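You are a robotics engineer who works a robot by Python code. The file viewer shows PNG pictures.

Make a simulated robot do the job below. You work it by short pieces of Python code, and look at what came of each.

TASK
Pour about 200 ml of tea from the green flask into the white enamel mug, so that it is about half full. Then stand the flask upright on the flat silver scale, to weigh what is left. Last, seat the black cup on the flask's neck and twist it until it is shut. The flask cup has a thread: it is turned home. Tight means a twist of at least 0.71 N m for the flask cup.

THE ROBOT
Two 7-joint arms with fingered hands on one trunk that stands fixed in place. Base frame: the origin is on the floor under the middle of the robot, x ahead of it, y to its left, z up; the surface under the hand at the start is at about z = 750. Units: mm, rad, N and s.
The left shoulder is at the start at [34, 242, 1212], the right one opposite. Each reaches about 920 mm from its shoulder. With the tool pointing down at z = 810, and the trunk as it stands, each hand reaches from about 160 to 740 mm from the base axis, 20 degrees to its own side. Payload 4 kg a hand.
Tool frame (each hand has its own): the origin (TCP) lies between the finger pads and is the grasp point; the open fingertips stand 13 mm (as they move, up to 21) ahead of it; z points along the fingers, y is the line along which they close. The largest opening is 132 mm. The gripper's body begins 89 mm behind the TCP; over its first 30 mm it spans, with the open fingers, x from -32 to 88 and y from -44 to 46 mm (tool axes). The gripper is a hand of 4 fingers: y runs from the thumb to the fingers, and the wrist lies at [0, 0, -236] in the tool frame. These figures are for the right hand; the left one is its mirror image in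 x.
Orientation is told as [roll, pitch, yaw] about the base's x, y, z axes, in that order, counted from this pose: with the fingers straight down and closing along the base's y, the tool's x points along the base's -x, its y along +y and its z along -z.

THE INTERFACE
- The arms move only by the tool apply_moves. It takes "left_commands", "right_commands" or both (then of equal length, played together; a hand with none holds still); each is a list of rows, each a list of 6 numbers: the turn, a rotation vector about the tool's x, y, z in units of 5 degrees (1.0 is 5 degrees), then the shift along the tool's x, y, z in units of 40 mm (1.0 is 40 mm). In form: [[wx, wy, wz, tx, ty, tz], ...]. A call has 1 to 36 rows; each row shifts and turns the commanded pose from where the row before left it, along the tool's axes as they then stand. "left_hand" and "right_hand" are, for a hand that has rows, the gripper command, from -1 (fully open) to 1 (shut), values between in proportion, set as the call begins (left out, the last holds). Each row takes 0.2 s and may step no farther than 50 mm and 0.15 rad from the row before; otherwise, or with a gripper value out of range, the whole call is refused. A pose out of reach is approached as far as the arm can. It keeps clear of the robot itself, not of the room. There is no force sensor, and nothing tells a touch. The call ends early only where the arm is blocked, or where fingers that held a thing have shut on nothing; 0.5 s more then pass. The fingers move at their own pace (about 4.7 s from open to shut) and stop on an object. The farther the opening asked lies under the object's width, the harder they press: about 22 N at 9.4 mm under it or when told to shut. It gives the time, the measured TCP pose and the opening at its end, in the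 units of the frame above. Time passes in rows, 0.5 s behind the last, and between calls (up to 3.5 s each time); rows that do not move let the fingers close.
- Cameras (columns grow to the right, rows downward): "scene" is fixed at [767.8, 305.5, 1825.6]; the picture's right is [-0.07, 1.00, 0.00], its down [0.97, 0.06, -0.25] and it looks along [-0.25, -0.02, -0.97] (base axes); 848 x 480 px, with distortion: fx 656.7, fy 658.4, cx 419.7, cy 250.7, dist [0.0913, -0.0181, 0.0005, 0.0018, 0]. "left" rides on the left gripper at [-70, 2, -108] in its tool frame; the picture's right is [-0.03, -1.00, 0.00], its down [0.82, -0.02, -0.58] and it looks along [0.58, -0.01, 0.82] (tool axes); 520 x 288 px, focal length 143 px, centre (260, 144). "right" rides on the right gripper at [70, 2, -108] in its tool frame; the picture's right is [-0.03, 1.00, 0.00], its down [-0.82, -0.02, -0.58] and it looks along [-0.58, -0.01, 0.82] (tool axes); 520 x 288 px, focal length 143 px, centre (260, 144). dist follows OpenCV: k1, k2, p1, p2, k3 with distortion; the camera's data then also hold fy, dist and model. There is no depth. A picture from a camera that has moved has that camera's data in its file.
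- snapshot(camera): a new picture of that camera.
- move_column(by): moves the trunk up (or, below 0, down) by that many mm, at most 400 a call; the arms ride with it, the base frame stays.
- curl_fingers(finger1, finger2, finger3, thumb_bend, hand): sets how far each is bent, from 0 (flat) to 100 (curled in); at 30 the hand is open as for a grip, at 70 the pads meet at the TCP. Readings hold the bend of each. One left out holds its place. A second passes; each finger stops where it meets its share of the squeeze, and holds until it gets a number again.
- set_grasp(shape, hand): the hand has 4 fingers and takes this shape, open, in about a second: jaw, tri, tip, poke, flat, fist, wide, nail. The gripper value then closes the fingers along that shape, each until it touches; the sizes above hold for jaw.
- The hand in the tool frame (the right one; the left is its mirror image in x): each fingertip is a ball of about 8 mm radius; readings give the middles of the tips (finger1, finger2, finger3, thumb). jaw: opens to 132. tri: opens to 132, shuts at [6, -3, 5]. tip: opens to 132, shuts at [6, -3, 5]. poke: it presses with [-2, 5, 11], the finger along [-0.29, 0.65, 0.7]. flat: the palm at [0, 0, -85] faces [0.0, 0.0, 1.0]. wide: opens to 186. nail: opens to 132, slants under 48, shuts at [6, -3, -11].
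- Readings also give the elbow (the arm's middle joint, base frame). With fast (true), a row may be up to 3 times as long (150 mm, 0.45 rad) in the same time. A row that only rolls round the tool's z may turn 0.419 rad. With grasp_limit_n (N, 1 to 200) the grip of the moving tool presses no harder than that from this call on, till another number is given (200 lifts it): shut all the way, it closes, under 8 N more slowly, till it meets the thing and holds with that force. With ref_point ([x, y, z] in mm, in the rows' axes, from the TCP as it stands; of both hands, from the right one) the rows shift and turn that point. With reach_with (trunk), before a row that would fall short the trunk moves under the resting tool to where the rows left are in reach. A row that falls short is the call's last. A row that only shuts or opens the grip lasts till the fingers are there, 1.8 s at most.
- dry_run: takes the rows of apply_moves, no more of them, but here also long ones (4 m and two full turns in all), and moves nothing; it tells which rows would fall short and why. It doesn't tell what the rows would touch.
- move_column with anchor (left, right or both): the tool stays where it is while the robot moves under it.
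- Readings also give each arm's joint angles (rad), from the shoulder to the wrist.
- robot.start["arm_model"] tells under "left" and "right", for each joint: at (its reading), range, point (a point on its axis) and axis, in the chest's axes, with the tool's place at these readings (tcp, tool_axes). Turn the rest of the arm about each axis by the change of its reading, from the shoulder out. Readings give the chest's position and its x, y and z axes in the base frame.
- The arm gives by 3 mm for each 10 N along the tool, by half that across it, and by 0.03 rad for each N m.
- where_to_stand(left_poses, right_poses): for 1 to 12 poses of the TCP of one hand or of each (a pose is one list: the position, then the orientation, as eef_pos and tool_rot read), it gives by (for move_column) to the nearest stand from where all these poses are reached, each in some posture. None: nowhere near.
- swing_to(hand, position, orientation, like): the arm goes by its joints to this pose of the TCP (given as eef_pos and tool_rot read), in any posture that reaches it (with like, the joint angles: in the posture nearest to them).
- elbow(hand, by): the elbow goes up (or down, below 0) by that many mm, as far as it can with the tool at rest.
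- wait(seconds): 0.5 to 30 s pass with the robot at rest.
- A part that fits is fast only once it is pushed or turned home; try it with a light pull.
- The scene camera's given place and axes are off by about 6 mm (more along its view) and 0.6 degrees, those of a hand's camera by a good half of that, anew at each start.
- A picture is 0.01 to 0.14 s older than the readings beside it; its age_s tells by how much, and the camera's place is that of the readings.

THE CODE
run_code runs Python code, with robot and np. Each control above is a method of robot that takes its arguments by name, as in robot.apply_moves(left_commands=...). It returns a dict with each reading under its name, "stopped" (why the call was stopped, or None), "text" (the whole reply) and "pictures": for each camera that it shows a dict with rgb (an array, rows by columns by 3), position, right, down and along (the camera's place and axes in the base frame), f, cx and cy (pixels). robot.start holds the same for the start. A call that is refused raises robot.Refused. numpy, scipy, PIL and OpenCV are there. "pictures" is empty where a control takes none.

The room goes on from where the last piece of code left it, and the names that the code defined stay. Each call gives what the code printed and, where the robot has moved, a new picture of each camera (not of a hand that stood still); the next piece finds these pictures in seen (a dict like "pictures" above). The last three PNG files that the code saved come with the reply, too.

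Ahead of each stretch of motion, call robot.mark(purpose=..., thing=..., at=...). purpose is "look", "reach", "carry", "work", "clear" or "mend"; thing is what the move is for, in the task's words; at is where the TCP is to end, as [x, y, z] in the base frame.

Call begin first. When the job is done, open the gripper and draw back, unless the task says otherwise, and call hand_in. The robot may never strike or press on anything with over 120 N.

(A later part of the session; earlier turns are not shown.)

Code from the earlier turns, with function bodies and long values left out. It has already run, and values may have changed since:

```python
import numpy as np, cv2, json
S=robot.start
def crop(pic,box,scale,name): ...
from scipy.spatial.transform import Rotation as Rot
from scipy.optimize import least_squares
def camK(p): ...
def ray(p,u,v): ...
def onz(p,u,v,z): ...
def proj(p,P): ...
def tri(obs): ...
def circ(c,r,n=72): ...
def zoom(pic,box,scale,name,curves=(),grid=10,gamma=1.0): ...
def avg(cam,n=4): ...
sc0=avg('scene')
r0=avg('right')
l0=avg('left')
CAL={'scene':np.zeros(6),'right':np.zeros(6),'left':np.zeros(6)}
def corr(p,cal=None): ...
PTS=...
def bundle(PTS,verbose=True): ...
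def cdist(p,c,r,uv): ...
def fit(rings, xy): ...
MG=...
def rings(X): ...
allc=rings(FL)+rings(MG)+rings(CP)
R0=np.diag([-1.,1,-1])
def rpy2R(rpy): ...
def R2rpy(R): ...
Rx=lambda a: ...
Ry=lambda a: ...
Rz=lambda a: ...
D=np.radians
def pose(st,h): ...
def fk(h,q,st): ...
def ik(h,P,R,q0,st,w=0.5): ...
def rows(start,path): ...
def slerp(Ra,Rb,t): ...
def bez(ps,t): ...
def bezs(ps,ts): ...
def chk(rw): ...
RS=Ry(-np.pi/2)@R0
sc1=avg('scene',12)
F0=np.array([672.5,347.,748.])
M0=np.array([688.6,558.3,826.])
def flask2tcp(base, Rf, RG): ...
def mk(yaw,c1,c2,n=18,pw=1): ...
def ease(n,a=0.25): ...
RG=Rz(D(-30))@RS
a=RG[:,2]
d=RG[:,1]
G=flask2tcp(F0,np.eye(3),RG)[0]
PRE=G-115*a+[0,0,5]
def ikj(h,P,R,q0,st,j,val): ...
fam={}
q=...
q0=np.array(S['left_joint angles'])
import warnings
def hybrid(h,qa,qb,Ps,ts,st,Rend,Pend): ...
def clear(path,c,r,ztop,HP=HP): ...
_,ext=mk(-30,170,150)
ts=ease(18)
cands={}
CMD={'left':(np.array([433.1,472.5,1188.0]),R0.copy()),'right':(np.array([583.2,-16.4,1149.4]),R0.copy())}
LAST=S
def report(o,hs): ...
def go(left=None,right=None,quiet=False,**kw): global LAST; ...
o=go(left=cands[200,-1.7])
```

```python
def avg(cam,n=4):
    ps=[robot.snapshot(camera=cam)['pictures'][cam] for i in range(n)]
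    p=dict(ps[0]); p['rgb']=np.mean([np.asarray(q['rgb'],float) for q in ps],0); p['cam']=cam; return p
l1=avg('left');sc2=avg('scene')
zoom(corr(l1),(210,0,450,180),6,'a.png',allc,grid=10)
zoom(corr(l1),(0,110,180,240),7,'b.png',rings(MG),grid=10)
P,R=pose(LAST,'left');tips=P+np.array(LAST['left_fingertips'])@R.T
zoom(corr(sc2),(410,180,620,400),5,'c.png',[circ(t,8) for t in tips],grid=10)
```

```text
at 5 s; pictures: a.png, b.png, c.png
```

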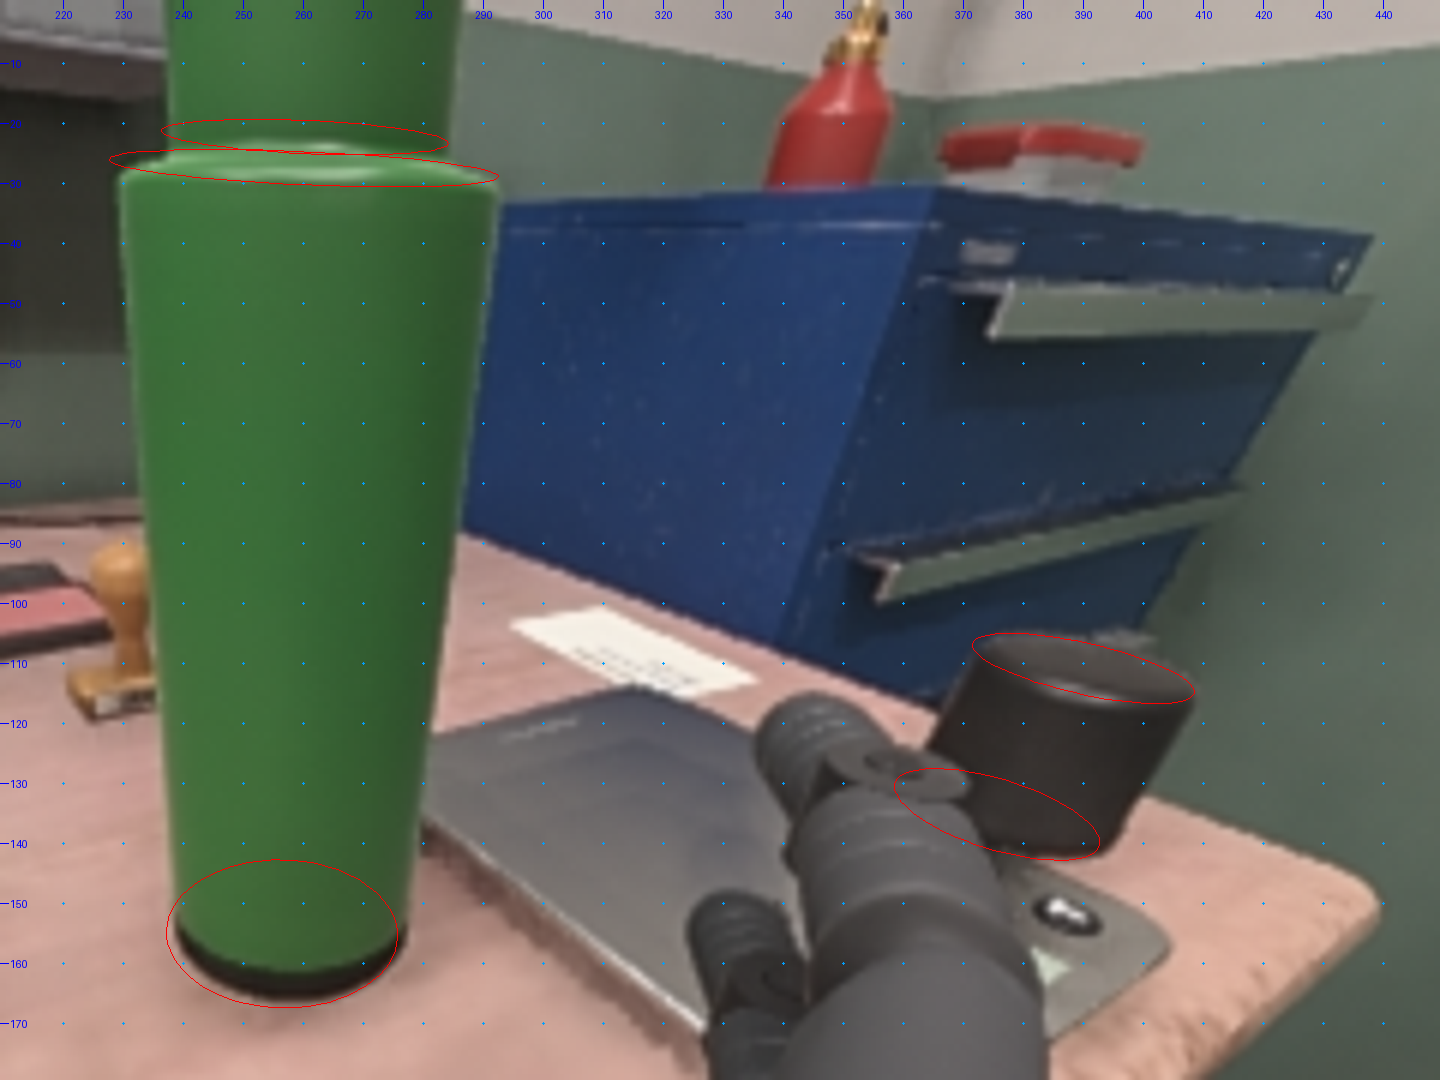

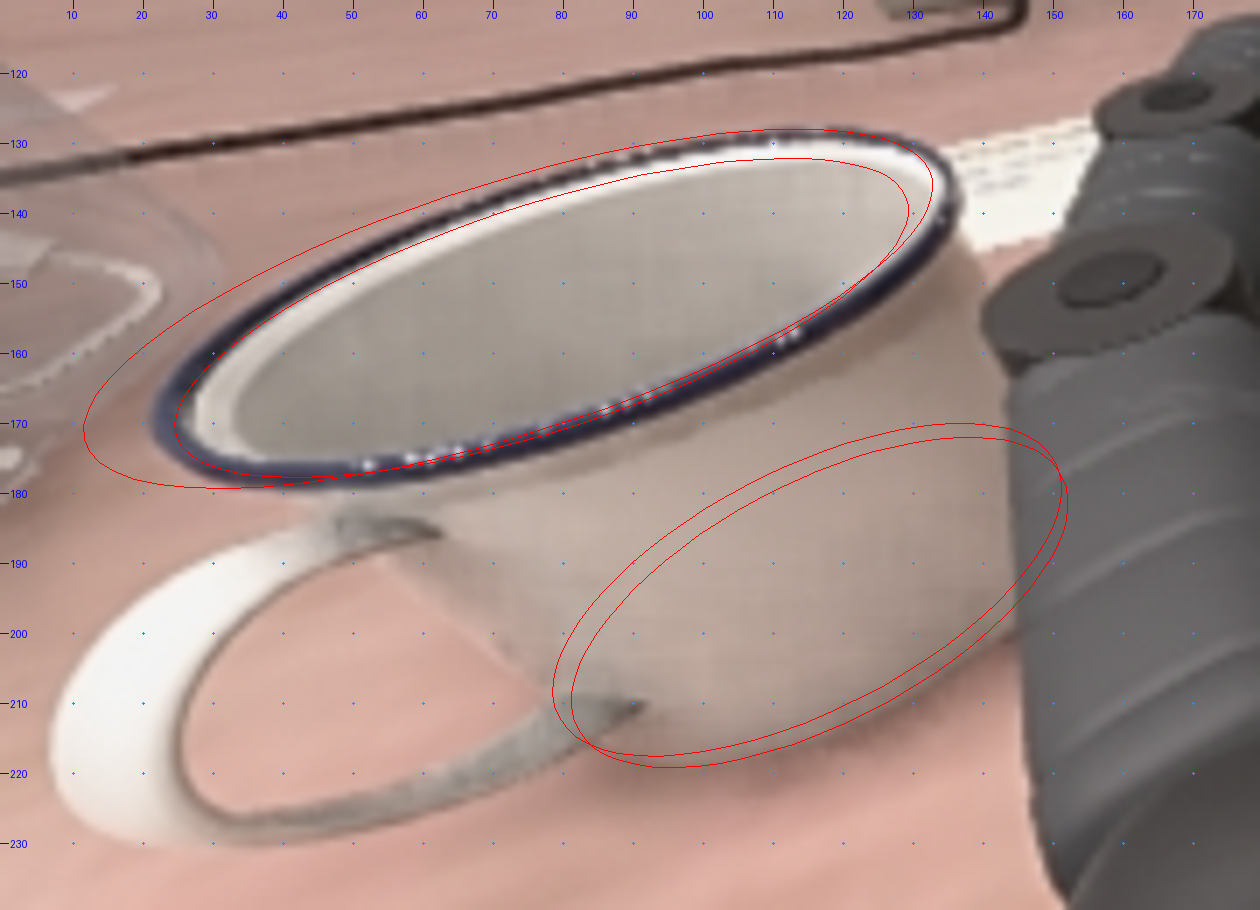

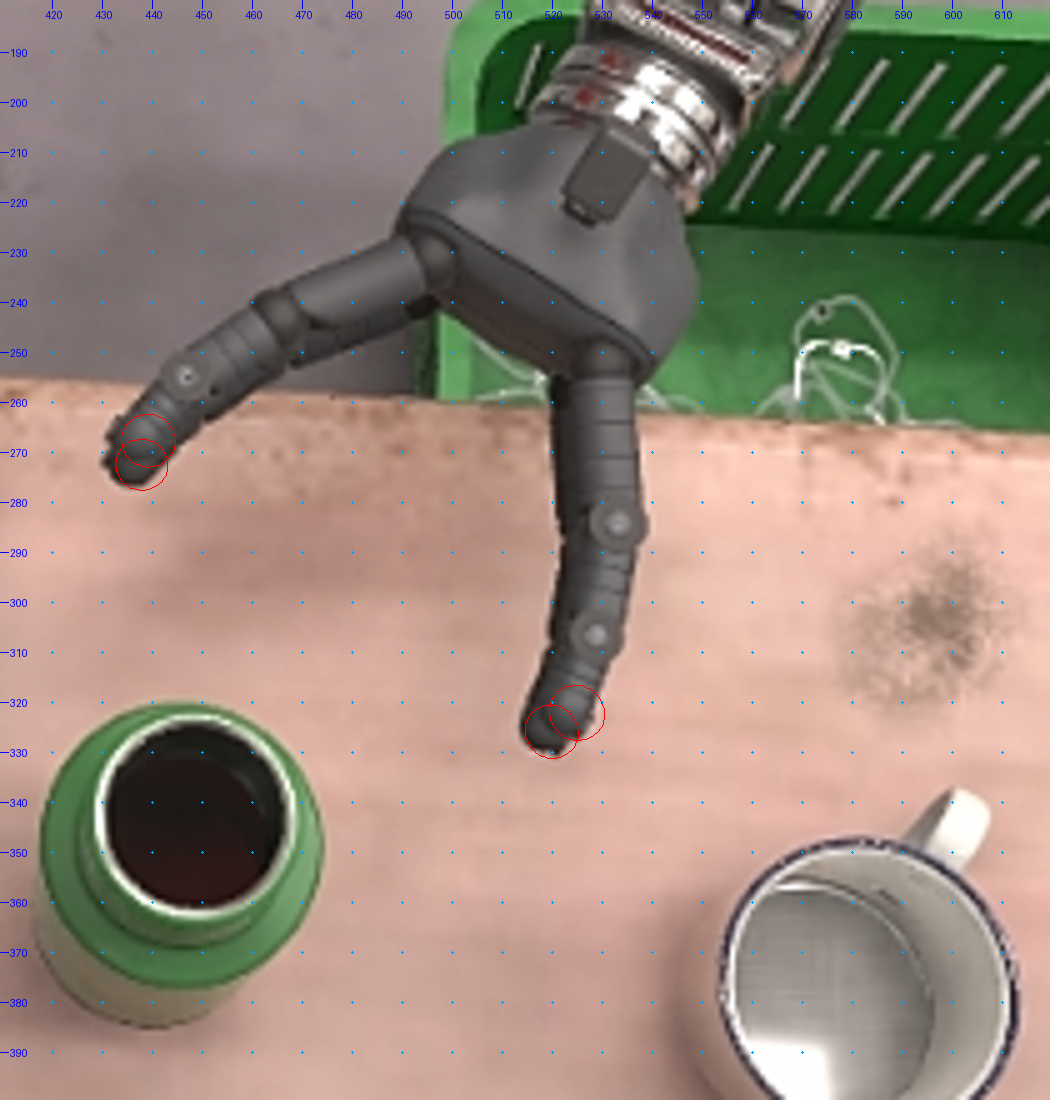

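```python
PTS['T'][0].append((l1,387.3,152.0));PTS['logo'][0].append((l1,299.5,121.0));PTS['c1'][0].append((l1,336.3,112.5))
PTS.pop('mouth');PTS.pop('mug')
KNOWN=[(sc2,tips[3],436.8,266.8,1.0),(sc2,tips[2],435.6,271.3,0.8),(sc2,tips[1],518.8,325.2,0.8)]
OBJ={
'F':[(672,347),[
 (22.3,1001,None,[(sc0,[(430.7,342),(466.8,342),(448,324),(448.5,361.2)]),(r0,[(420.3,137.5),(445.8,126),(440,123.2),(425,140.3),(428,127.7),(438,135.7)])]),
 (27,998,None,[(r0,[(417.5,137.5),(448.7,125.5),(440,120.3),(426,125.2),(441,137),(426,143)])]),
 (37,938,None,[(sc0,[(417.5,349),(474.3,349),(445,320),(446,377.3)]),(r0,[(390.2,125.5),(397,114),(405,107.7),(417,104.4),(398,132)]),(l1,[(229,28.5),(293,31.5)])]),
 (28,945,None,[(sc0,[(424.7,348),(446.5,369.2),(431,362.5)]),(r0,[(396.2,124),(402,116),(410,110.7),(416,109.7)])]),
 (37,748,0,[(sc0,[(440,385.2),(425,380),(417,369),(451,382.3)]),(r0,[(351.3,100),(355,91),(360,86.6),(366,84.7)]),(l1,[(238.3,154),(277.4,155),(258,166.3),(246,163.7),(270,164)])])]],
'M':[(688,556),[
 (44,824,None,[(sc0,[(553.2,376),(613.5,380),(582,346.8),(585,408),(562,354.3),(605,356.8)]),(r0,[(459.5,98),(452,92.7),(440,96.3),(431,103.8),(453,110),(444,116),(426.5,110.5)]),(l1,[(21.2,170),(137,138.5),(115,127.9),(70,137),(45,179.3),(90,170.2),(120,156.2),(40,149.2)])]),
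 (38,752,3,[(sc0,[(596.2,381),(571,356),(591.5,397),(589.5,364),(582,403)])])]],
'C':[(600,47),[
 (36,748,0,[(sc0,[(282.6,305),(258,328.2),(275,321.3),(245,323.7),(277,290.3)]),(r0,[(267.5,76),(279,62.4),(271,66.3)]),(l0,[(396,17),(403,25.2),(398,22.7),(399,6.5)]),(l1,[(388,142.5),(395,140)])]),
 (34,811,None,[(sc0,[(229.3,300),(252,277.3),(236,284),(273.5,299),(251,321)]),(r0,[(292.3,78),(279.5,90.8),(288.5,87)]),(l0,[(440,11),(447.5,0.5),(430,19)]),(l1,[(408.5,114.5),(372,107),(380,104.4)])])]]}
def cd2(p,c,r,uv):
    pts=proj(p,circ(c,r,241));uv=np.array(uv,float);m=pts.mean(0)
    A=pts[:-1];B=pts[1:]-A
    t=np.clip(((uv[:,None]-A)*B).sum(2)/(B*B).sum(1),0,1);E=uv[:,None]-(A+t[...,None]*B);dd=np.linalg.norm(E,axis=2);i=dd.argmin(1);k=np.arange(len(uv))
    n=np.stack([B[i,1],-B[i,0]],1);n*=np.sign((n*(A[i]-m)).sum(1))[:,None]
    return dd[k,i]*np.sign((E[k,i]*n).sum(1))
def bundle2():
    names=list(PTS);x0=list(np.r_[CAL['scene'],CAL['right'],CAL['left'],748,770])
    for n in names:x0+=list(tri([(corr(p),u,v) for p,u,v in PTS[n][0]])[0])
    off={}
    for k,(xy,rs) in OBJ.items(): off[k]=len(x0);x0+=list(xy)+[v for g in rs for v in g[:2]]
    def res(x):
        cal={'scene':x[:6],'right':x[6:12],'left':x[12:18]};zt,zs=x[18:20];cache={}
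        def c(p):
            if id(p) not in cache:cache[id(p)]=corr(p,cal)
            return cache[id(p)]
        r=list(x[:3]/0.007)+list(x[3:6]/np.array([4,4,7]))
        for o in(6,12): r+=list(x[o:o+3]/0.005)+list(x[o+3:o+6]/np.array([2.5,2.5,3.5]))
        r.append((zt-750)/5)
        for i,n in enumerate(names):
            Pn=x[20+3*i:23+3*i];obs,pl,s=PTS[n]
            for p,u,v in obs: r+=list((proj(c(p),Pn)[0]-[u,v])/s)
            if pl: r.append((Pn[2]-(zt if pl=='t' else zs))/0.7)
        for p,Pn,u,v,s in KNOWN: r+=list((proj(c(p),Pn)[0]-[u,v])/s)
        for k,(xy,rs) in OBJ.items():
            o=off[k]
            for i,g in enumerate(rs):
                rr,z=x[o+2+2*i:o+4+2*i]
                if g[2] is not None:r.append((z-zt-g[2])/0.7)
                for p,uv in g[3]: r+=list(cd2(c(p),[x[o],x[o+1],z],rr,uv)/0.6)
        return np.array(r)
    s=least_squares(res,x0,x_scale='jac',loss='soft_l1',max_nfev=40);x=s.x
    cal={'scene':x[:6],'right':x[6:12],'left':x[12:18]}
    print('cost',s.cost,len(s.fun),'zt,zs',x[18:20])
    for k in cal: print(k,np.degrees(cal[k][:3]).round(2),cal[k][3:].round(1))
    out={k:x[off[k]:off[k]+2+2*len(OBJ[k][1])] for k in OBJ}
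    for k in out: print(k,out[k].round(1))
    return cal,out
cal,out=bundle2();CAL.update(cal);FL,MG,CP=out['F'],out['M'],out['C'];allc=rings(FL)+rings(MG)+rings(CP)
zoom(corr(l1),(0,0,450,240),3.4,'a.png',allc+[circ(t,8) for t in tips],grid=0)
for uv in [(302,258),(405.7,263.5),(396.7,399.6),(289.8,394)]: print(onz(corr(sc0),*uv,770).round(1))
```

```text
cost 31.953690519561903 204 zt,zs [750.20227389 768.11838903]
scene [-0.29 -0.93 -0.53] [ 0.8  4.1 -0.9]
right [-0.03 -0.1   0.05] [ 0.8 -1.1 -3.4]
left [ 0.04 -0.08 -0.  ] [-2.2 -2.4 -5.5]
F [ 673.3  348.9   22.3 1002.1   27.6 1001.8   38.   940.6   28.1  945.8
   38.   750.6]
M [690.6 560.3  44.6 826.1  38.4 753.3]
C [599.3  49.5  36.9 750.3  34.  810.6]
[520.1 113.6 770. ]
[519.6 284.7 770. ]
[737.7 283.6 770. ]
[737.8 116.9 770. ]
at 5 s; pictures: a.png
```

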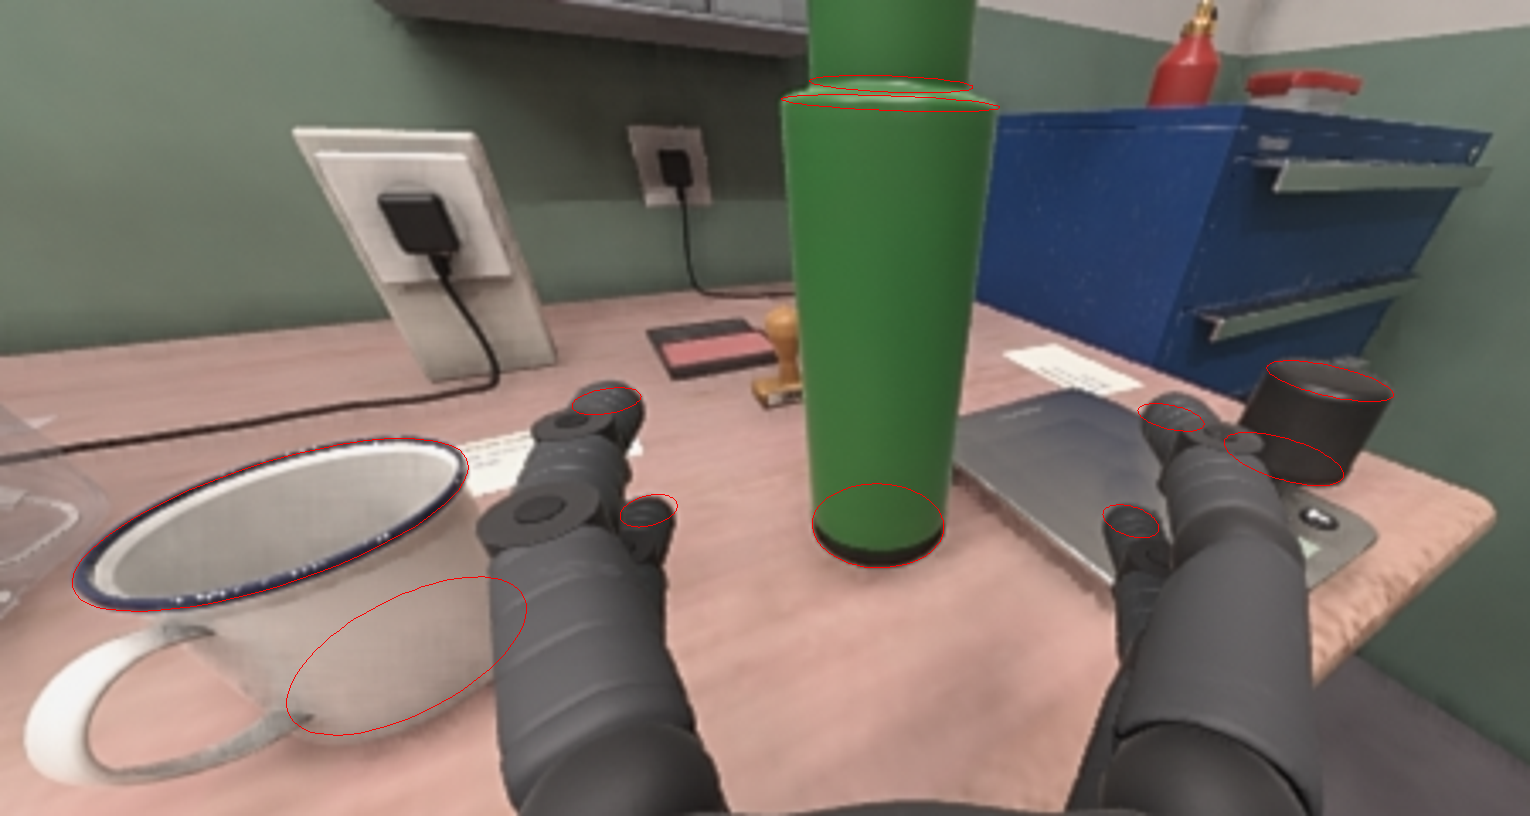

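```python
F0=np.array([673.3,348.5,750.]);M0=np.array([690.5,560.,827.]);C0=np.array([599.3,49.5,750.]);SC=np.array([640.,200.,768.5])
DEP=10;GH=100
G=flask2tcp(F0,np.eye(3),RG)[0]
def line(h,P,R=None,n=8,acc=0.3,start=None):
    P0,Ra=CMD[h] if start is None else start;R=Ra if R is None else R
    return [(P0*(1-t)+np.array(P)*t,slerp(Ra,R,t)) for t in ease(n,acc)]
hold=lambda h,n:[CMD[h]]*n
robot.mark(purpose='reach',thing='green flask',at=G.tolist())
o=go(left=line('left',G,n=8),left_hand=-0.62)
o=go(left=hold('left',1),left_hand=1)
print(o['text'])
```

```text
left t 6.8 stop None pos [683.2 343.1 851.5] dP [ 1.2 -0.4  1.5] dR [-0.0009  0.0047 -0.0014] w 105.0 q [1.189, 0.862, -2.033, 1.112, -1.805, -0.857, -1.353]
left t 9.6 stop None pos [683.6 343.1 852.7] dP [ 1.6 -0.4  2.7] dR [-0.0012  0.0025  0.0006] w 57.1 q [1.19, 0.86, -2.032, 1.11, -1.805, -0.857, -1.353]
t: 9.6
left_eef_pos: [683.6, 343.1, 852.7]
left_tool_rot: [-0.971, -1.568, 0.448]
left_gripper_width: 57.1
left_shape: jaw
left_bend: [52.0, 51.0, 54.0, 52.0]
left_fingertips: [[-18.0, 37.4, 5.1], [17.9, 39.3, 5.2], [18.1, -33.6, 3.7], [-17.8, -33.8, 4.7]]
left_joint angles: [1.19, 0.86, -2.032, 1.11, -1.805, -0.857, -1.353]
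left_elbow: [254.5, 492.3, 1095.9]
right_eef_pos: [583.6, -16.4, 1149.3]
right_tool_rot: [0.001, 0.001, -0.001]
right_gripper_width: 131.8
right_shape: jaw
right_bend: [30.0, 30.0, 30.0, 30.0]
right_fingertips: [[17.7, 73.8, 4.7], [-18.1, 74.4, 5.1], [-17.9, -74.4, 4.9], [17.5, -73.6, 5.2]]
right_joint angles: [1.7, 0.077, -1.114, 1.056, 1.401, -2.011, -0.613]
right_elbow: [384.6, -240.7, 1253.0]
left joints allow a turn about the tool's z of: [1.745, -4.363]
trunk travel left (down, up): [-439.0, 317.0]
chest position: [15.9, -0.8, 1212.6]
chest axes: [[0.9986, 0.0, -0.0537], [0.0, 1.0, 0.0001], [0.0537, -0.0001, 0.9986]]
at 10 s; pictures: scene, left
```

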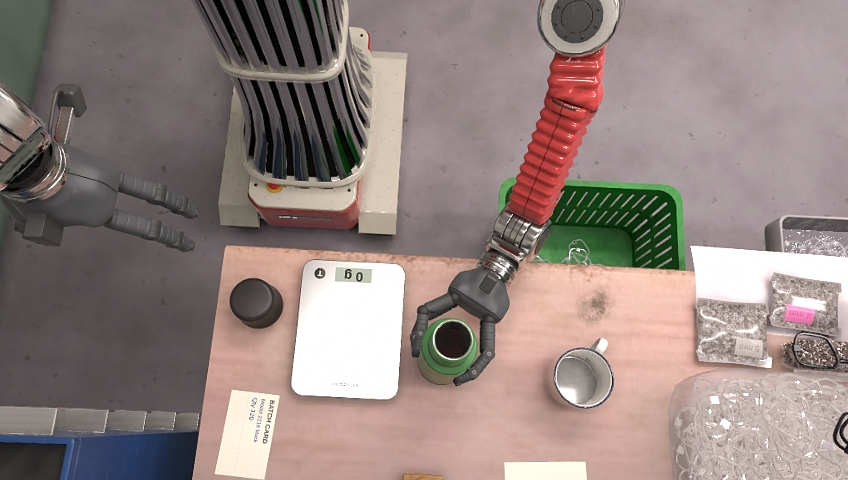

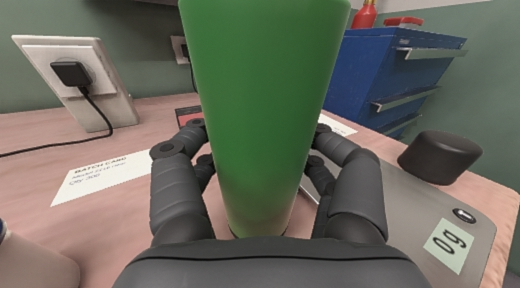

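```python
l2=avg('left');sc3=avg('scene')
P,R=pose(LAST,'left');tips=P+np.array(LAST['left_fingertips'])@R.T
zoom(corr(sc3),(400,270,520,400),8,'a.png',[circ(t,8) for t in tips],grid=10)
zoom(corr(l2),(130,0,400,260),4,'b.png',rings(FL),grid=10)
print(robot.snapshot(camera='left').keys())
```

```text
dict_keys(['stopped', 'text', 'taken', 'pictures'])
at 10 s; pictures: a.png, b.png
```

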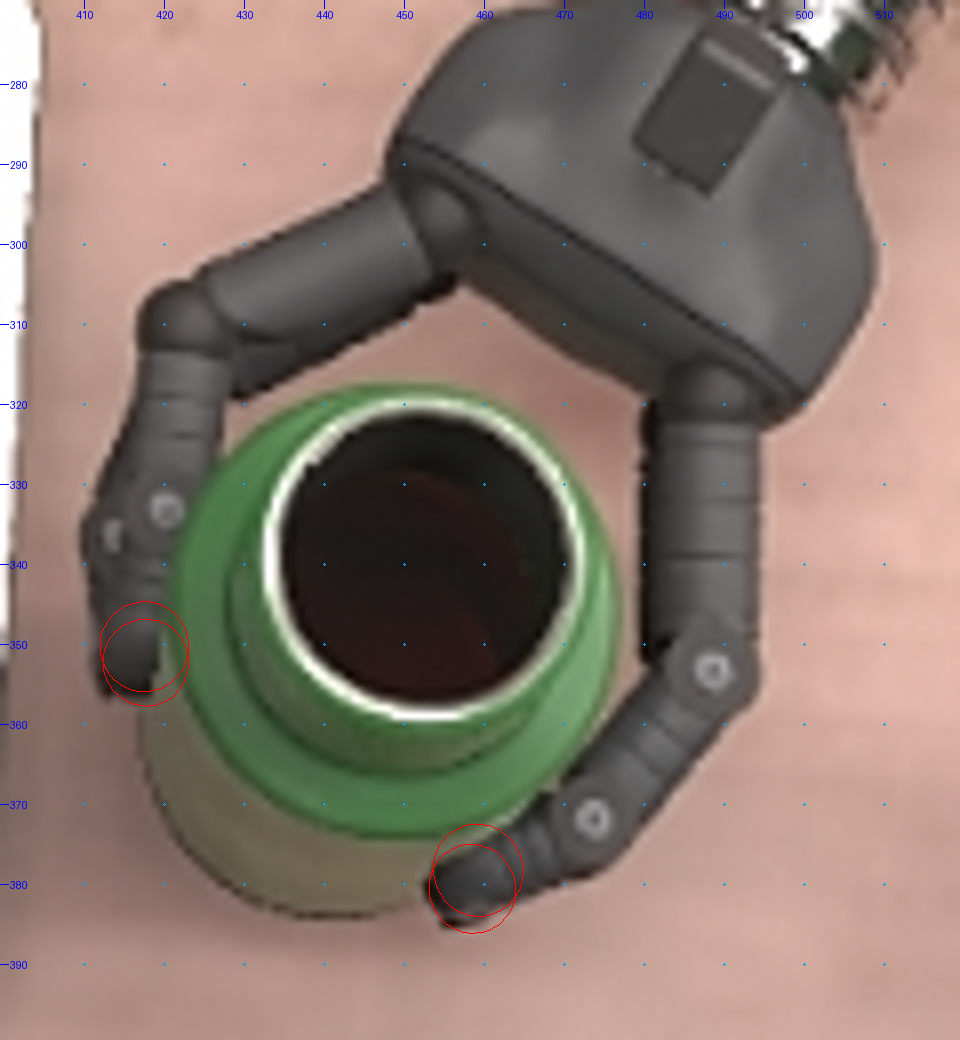

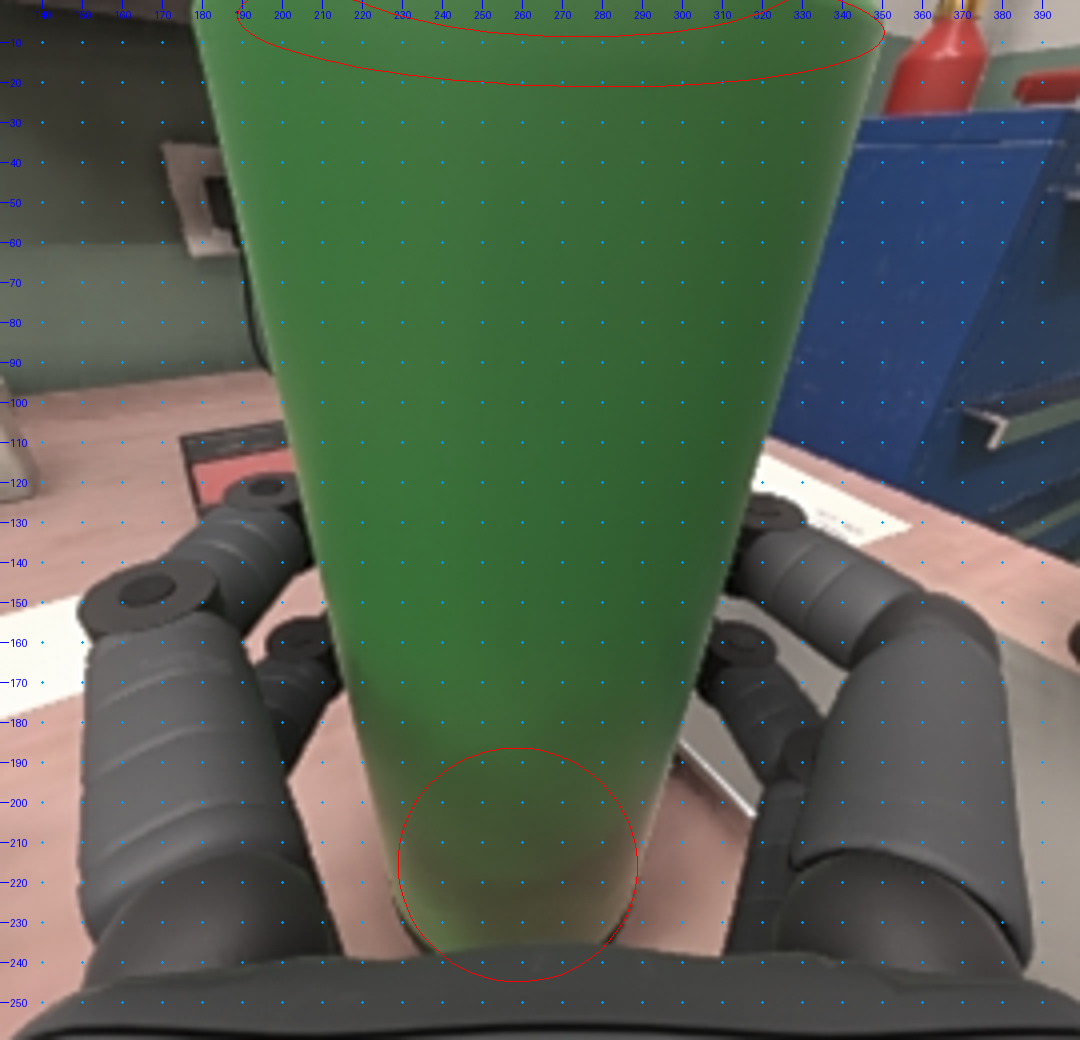

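```python
def edges_green(p,vs):
    A=np.asarray(p['rgb'],float);out=[]
    g=(A[...,1]-0.5*(A[...,0]+A[...,2]))/(A.sum(2)+30)
    for v in vs:
        row=g[v];u=262
        while u>0 and row[u]>0.06:u-=1
        w=262
        while w<519 and row[w]>0.06:w+=1
        out+=[(u,v),(w,v)]
    return out
def toolcam(p,st,h):
    q=corr(p);P,R=pose(st,h);q=dict(q)
    q['position']=R.T@(q['position']-P)
    for k in('right','down','along'):q[k]=R.T@q[k]
    return q
LT=toolcam(l2,LAST,'left');print(LT['position'],LT['along'])
def fitcyl(uv,r=38):
    rs=[ray(LT,u,v) for u,v in uv]
    def res(x):
        p0=np.array([0,x[0],x[1]]);ax=np.array([-1,x[2],x[3]]);ax/=np.linalg.norm(ax);o=[]
        for c,rr in rs:
            n=np.cross(rr,ax);n/=np.linalg.norm(n);o.append(abs(n@(c-p0))-r)
        return o
    q=least_squares(res,[0,-15,0,0],loss='soft_l1',f_scale=0.5);return q.x.round(3),np.abs(q.fun).mean().round(2)
man=[(182,20),(191.5,64),(199,100),(208.5,140),(223.5,205),(345.5,29),(326,90),(316.5,123),(295,195),(291,210)]
print(fitcyl(man),fitcyl(edges_green(l2,range(30,150,6))))
s=corr(sc3);top=onz(s,452.3,339.3,1002.1);P,R=pose(LAST,'left');print(top,R.T@(top-P),onz(s,448.5,342.6,1002.1))
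def Vol(th,ri=35,rn=22.3,H=252,hs=192,hb=8,head=0):
    z=np.arange(hb,H,0.5)+.25;r=np.where(z<hs,ri,rn)
    s0=rn-((H-z)*np.cos(th)+head)/np.sin(th);c=np.clip(s0/r,-1,1)
    return (r*r*(np.arccos(c)-c*np.sqrt(1-c*c))).sum()*.5/1000
for th in(45,50,55,60,65,68,70,72,74,76,78,80,82,84,86,88):print(th,round(Vol(D(th))),round(Vol(D(th),ri=32)),round(Vol(D(th),ri=35,rn=35)))
for uv in[(453,342),(458,348),(461,353)]:print(np.linalg.norm(onz(corr(sc1),*uv,758)[:2]-FL[:2]))
```

```text
[ -74.85052683    3.99434905 -111.50885297] [ 0.57762775 -0.01474894  0.81616705]
(array([ 2.2270e+00, -1.5709e+01, -1.0000e-03, -2.1000e-02]), np.float64(0.18)) (array([ 1.7040e+00, -1.7575e+01,  1.5000e-02, -5.0000e-03]), np.float64(0.38))
[ 668.73098646  353.42278804 1002.1       ] [-149.37444413    1.17127032  -18.27323404] [ 673.08619747  348.84858291 1002.1       ]
45 767 651 804
50 760 644 778
55 747 633 747
60 726 615 706
65 695 589 650
68 669 568 606
70 646 549 569
72 619 527 524
74 585 498 469
76 541 461 403
78 483 413 333
80 417 353 262
82 347 290 194
84 277 226 130
86 209 164 73
88 145 107 26
36.66523375504141
35.60610207646358
36.15463277634232
at 10 s; pictures: none, as the robot has not moved
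```

```python
LIP=np.array([-149.4,23.8,-18.3])
def pourpose(thd,back=15):
    th=D(thd);R=Rot.from_rotvec(-a*th).as_matrix()@RG
    z=max(770+252*np.cos(th)+16*np.sin(th),838+149.4*np.cos(th)-23.8*np.sin(th),846)
    lip=M0-back*d;lip[2]=z
    return lip-R@LIP,R
P48,R48=pourpose(48)
n=20;ts=ease(n,0.3)
Ps=bezs([G,G+[0,0,45],(G+P48)/2+[0,0,35],P48],ts)
sm=lambda t:np.clip(t,0,1)**2*(3-2*np.clip(t,0,1))
path=[(p,slerp(RG,R48,np.clip((t-0.12)/0.88,0,1)**1.3)) for p,t in zip(Ps,ts)]
BASE=np.array([[102.7,2+38*np.cos(t),-14+38*np.sin(t)] for t in np.linspace(0,6.28,24)])
print([round((P+BASE@R.T)[:,2].min()) for P,R in path],P48)
chk(rows(CMD['left'],path))
t=robot.dry_run(left_commands=rows(CMD['left'],path+[pourpose(x) for x in(60,70,80,90)]))['text'];print(t)
if t.startswith('every'):
    robot.mark(purpose='carry',thing='green flask',at=P48.tolist())
    o=go(left=path);print(o['left_fingertips'])
    l3=avg('left');sc4=avg('scene')
    print(fitcyl(edges_green(l3,range(30,150,6))))
    def flaskrings(st,h='left'):
        P,R=pose(st,h);t=np.linspace(0,2*np.pi,50)
        return [P+np.stack([np.full(50,x),2+r*np.cos(t),-16+0.017*x+r*np.sin(t)],1)@R.T for x,r in((-149.4,22.3),(-88,38),(102.7,38))]
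    zoom(corr(sc4),(420,240,680,430),5,'a.png',flaskrings(LAST),grid=0)
```

```text
[748, 750, 754, 759, 765, 770, 774, 776, 777, 776, 775, 774, 772, 771, 770, 770, 770, 770, 770, 770] [635.37269221 427.91670202 868.22996427]
rows 20 max step 8.7 max turn 0.08
every row is in reach
left fingertips at the last pose, as now bent (base frame): [[638.0, 422.0, 834.0], [620.0, 391.0, 833.0], [619.0, 391.0, 906.0], [637.0, 422.0, 906.0]]
left t 14.0 stop None pos [635.4 429.5 869.8] dP [0.  1.6 1.6] dR [-0.0027  0.0014  0.0037] w 34.5 q [1.239, 1.033, -2.128, 1.154, -1.906, -0.965, -0.396]
[[-18.0, 14.5, -0.6], [17.7, 16.0, 1.3], [16.7, -16.6, 0.6], [-17.9, -18.5, 1.6]]
(array([  4.09 , -13.506,  -0.338,  -2.891]), np.float64(4.61))
at 14 s; pictures: scene, left, a.png
```

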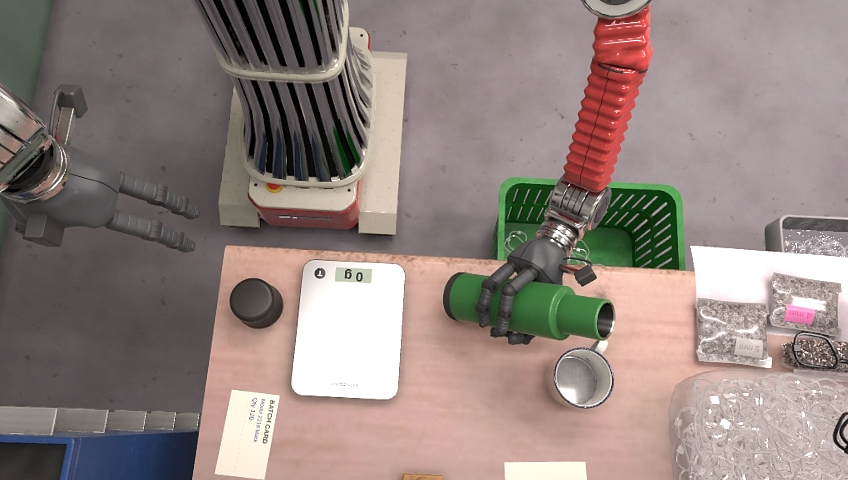

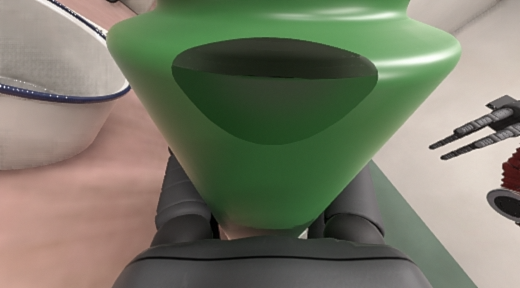

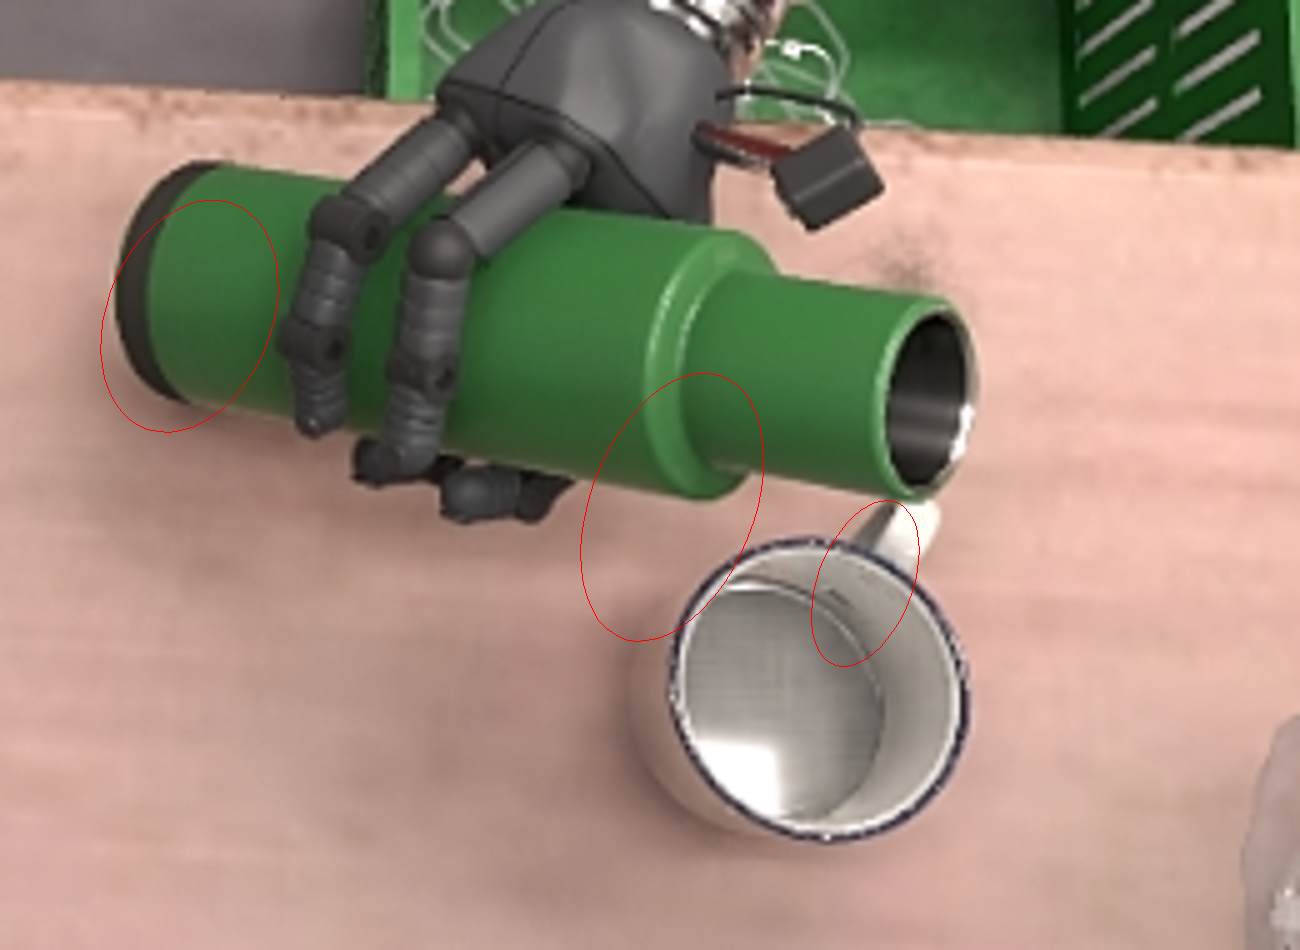

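```python
l3=avg('left');sc4=avg('scene')
zoom(corr(sc4),(435,255,625,360),8,'a.png',grid=10)
zoom(corr(l3),(0,0,520,288),3,'b.png',grid=20)
print(LAST['text'])
```

```text
t: 14.0
left_eef_pos: [635.4, 429.5, 869.8]
left_tool_rot: [-1.571, -0.73, 1.051]
left_gripper_width: 34.5
left_shape: jaw
left_bend: [68.0, 67.0, 66.0, 60.0]
left_fingertips: [[-18.0, 14.5, -0.6], [17.7, 16.0, 1.3], [16.7, -16.6, 0.6], [-17.9, -18.5, 1.6]]
left_joint angles: [1.239, 1.033, -2.128, 1.154, -1.906, -0.965, -0.396]
left_elbow: [217.1, 538.1, 1124.2]
right_eef_pos: [583.7, -16.5, 1147.9]
right_tool_rot: [0.001, 0.001, -0.001]
right_gripper_width: 131.8
right_shape: jaw
right_bend: [30.0, 30.0, 30.0, 30.0]
right_fingertips: [[17.7, 73.8, 4.7], [-18.1, 74.4, 5.1], [-17.9, -74.4, 4.9], [17.5, -73.6, 5.2]]
right_joint angles: [1.7, 0.079, -1.114, 1.056, 1.401, -2.011, -0.613]
right_elbow: [384.6, -240.7, 1253.0]
left joints allow a turn about the tool's z of: [2.618, -3.316]
trunk travel left (down, up): [-439.0, 317.0]
chest position: [15.0, -0.7, 1212.4]
chest axes: [[0.9985, 0.0, -0.0541], [0.0, 1.0, -0.0005], [0.0541, 0.0005, 0.9985]]
at 14 s; pictures: a.png, b.png
```

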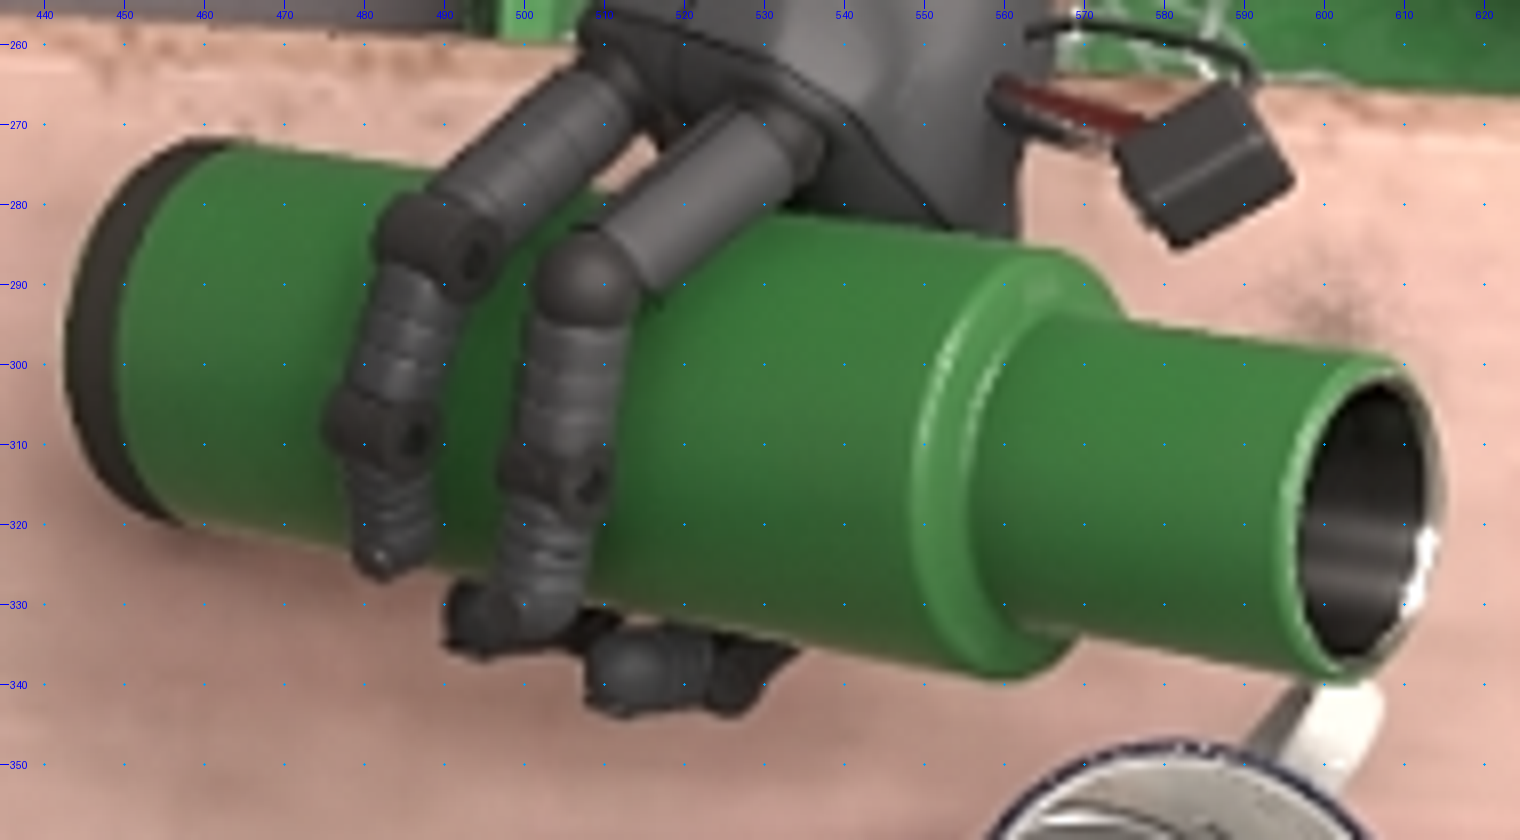

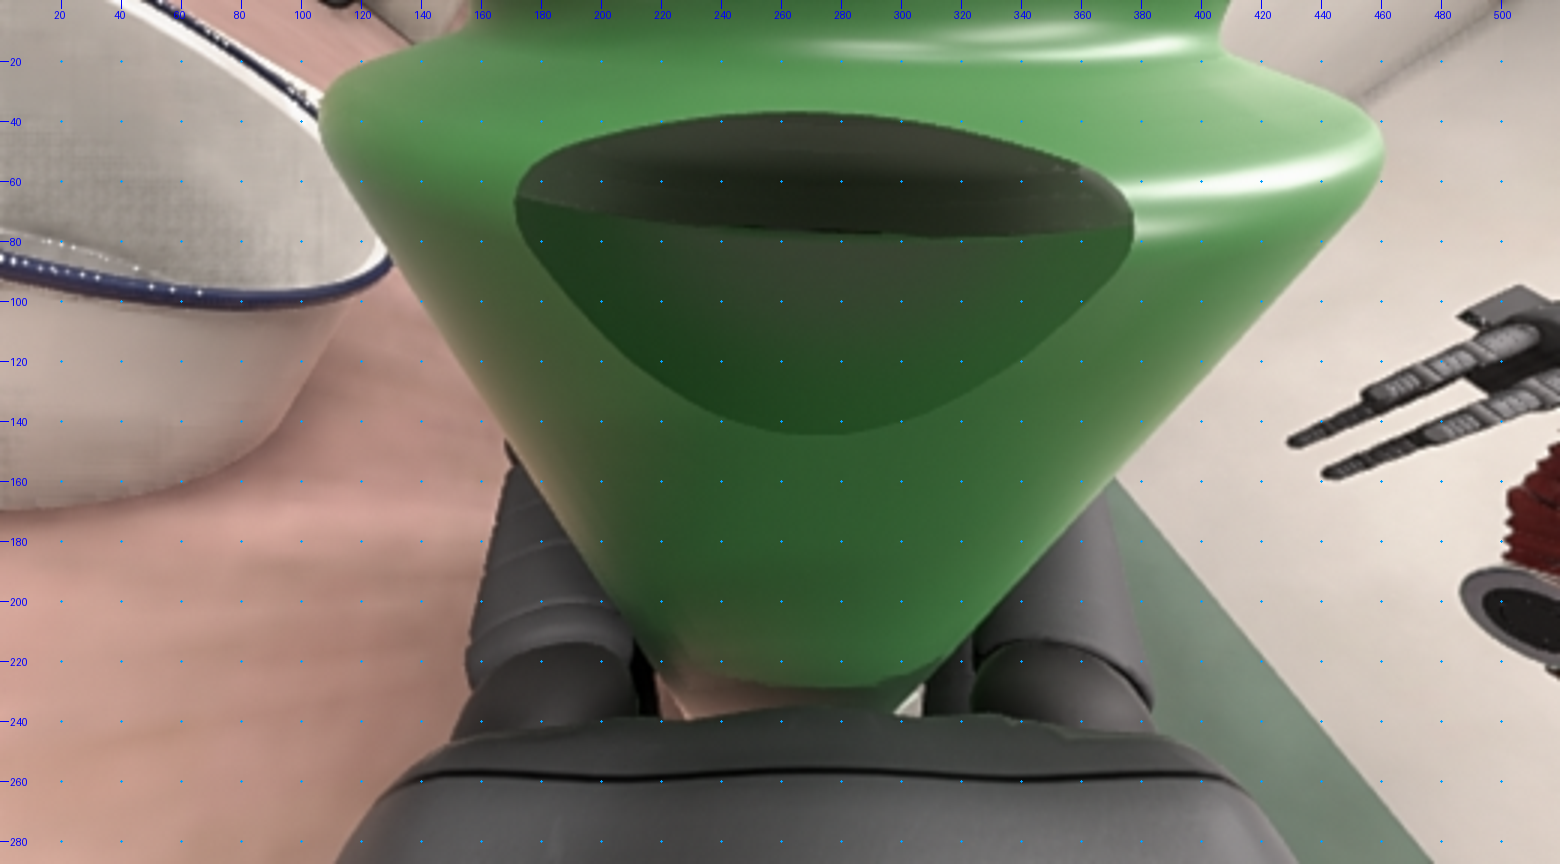

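```python
def frame(ax):
    u=np.cross(ax,[0.3,0.5,0.1]);u/=np.linalg.norm(u);return u,np.cross(ax,u)
def ring3(c,ax,r,n=181):
    u,v=frame(ax);t=np.linspace(0,2*np.pi,n);return c+r*(np.outer(np.cos(t),u)+np.outer(np.sin(t),v))
def cd3(p,W,uv):
    pts=proj(p,W);uv=np.array(uv,float);m=pts.mean(0)
    A=pts[:-1];B=pts[1:]-A
    t=np.clip(((uv[:,None]-A)*B).sum(2)/(B*B).sum(1),0,1);E=uv[:,None]-(A+t[...,None]*B);dd=np.linalg.norm(E,axis=2);i=dd.argmin(1);k=np.arange(len(uv))
    n=np.stack([B[i,1],-B[i,0]],1);n*=np.sign((n*(A[i]-m)).sum(1))[:,None]
    return dd[k,i]*np.sign((E[k,i]*n).sum(1))
def fl_tool(x):
    ax=np.array([-1,x[3],x[4]]);return np.array(x[:3]),ax/np.linalg.norm(ax)   # mouth centre, up axis
def fl_world(x,PR):
    m,ax=fl_tool(x);return PR[0]+PR[1]@m,PR[1]@ax
def fitflask(x0,PR,s,sbody,sneck,smouth,lbody,sbase=(),wl=2):
    def dist(p,uvs,m,ax,r):
        o=[]
        for u,v in uvs:
            c,rr=ray(p,u,v);n=np.cross(rr,ax);n/=np.linalg.norm(n);o.append(abs(n@(c-m))-r)
        return o
    def res(x):
        m,ax=fl_tool(x);M,A=fl_world(x,PR)
        o=dist(s,sbody,M,A,38)+dist(s,sneck,M,A,27.5)+[wl*e for e in dist(LT,lbody,m,ax,38)]
        if len(smouth):o+=list(1.4*cd3(s,ring3(M,A,22.3),smouth))
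        if len(sbase):o+=list(cd3(s,ring3(M-251*A,A,38),sbase))
        return o+list(0.02*(np.array(x)-x0))
    q=least_squares(res,x0,loss='soft_l1');M,A=fl_world(q.x,PR)
    print('x',q.x.round(3),'mouth',M.round(1),'tilt',np.degrees(np.arccos(A[2])).round(1),'azim',np.degrees(np.arctan2(A[1],A[0])).round(1),'res',np.round(q.fun,1))
    return q.x
def flrings(x,PR):
    M,A=fl_world(x,PR);return [ring3(M-h*A,A,r) for h,r in((0,22.3),(1,27.5),(61.5,38),(252,38))]
PR=pose(LAST,'left');s=corr(sc4)
lb=[(116,60),(130,83),(167,146),(206,203),(443,80),(406,120),(371,159),(325,210)]
X=fitflask(np.array([-145,2,-80,0,-0.24]),PR,s,[(470,272.6),(488,275.2),(562,284.8),(462,321),(478,324),(540,336.5),(552,338.6)],[(578,294.5),(598,297.6),(572,334.6),(594,339)],
  [(596.5,322),(612.8,315),(607,302.2),(602.5,336.5),(600,308.5),(609.5,329)],lb,[(442.5,299),(446,282),(446.5,313)])
m,ax=fl_tool(X);print(m-ax*(m[0]/ax[0]),m-252*ax,np.degrees(np.arctan(X[4])),min(r_[:,2].min() for r_ in flrings(X,PR)))
print(fitcyl(lb))
zoom(s,(420,240,680,430),5,'a.png',flrings(X,PR),grid=0)
```

```text
x [-1.39071e+02  2.30000e-01 -7.06340e+01  7.00000e-03 -1.85000e-01] mouth [625.7 554.7 962.4] tilt 49.4 azim 74.1 res [-0.  -0.4 -0.4  0.6  0.3  0.6  0.2 -0.1 -0.5  0.1  0.4 -0.2 -0.1  1.1
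 -0.1  0.1  0.1  0.5  1.3 -0.2 -0.3  0.4  0.4 -0.6 -1.1 -0.3  0.1 -0.6
  0.1 -0.   0.2  0.   0. ]
[  0.          -0.79970184 -44.85248862] [108.7003329   -1.60490453 -24.700916  ] -10.502627814589273 769.6338311204505
(array([   0.798, -101.334,    0.141,   -0.903]), np.float64(1.43))
at 14 s; pictures: a.png
```

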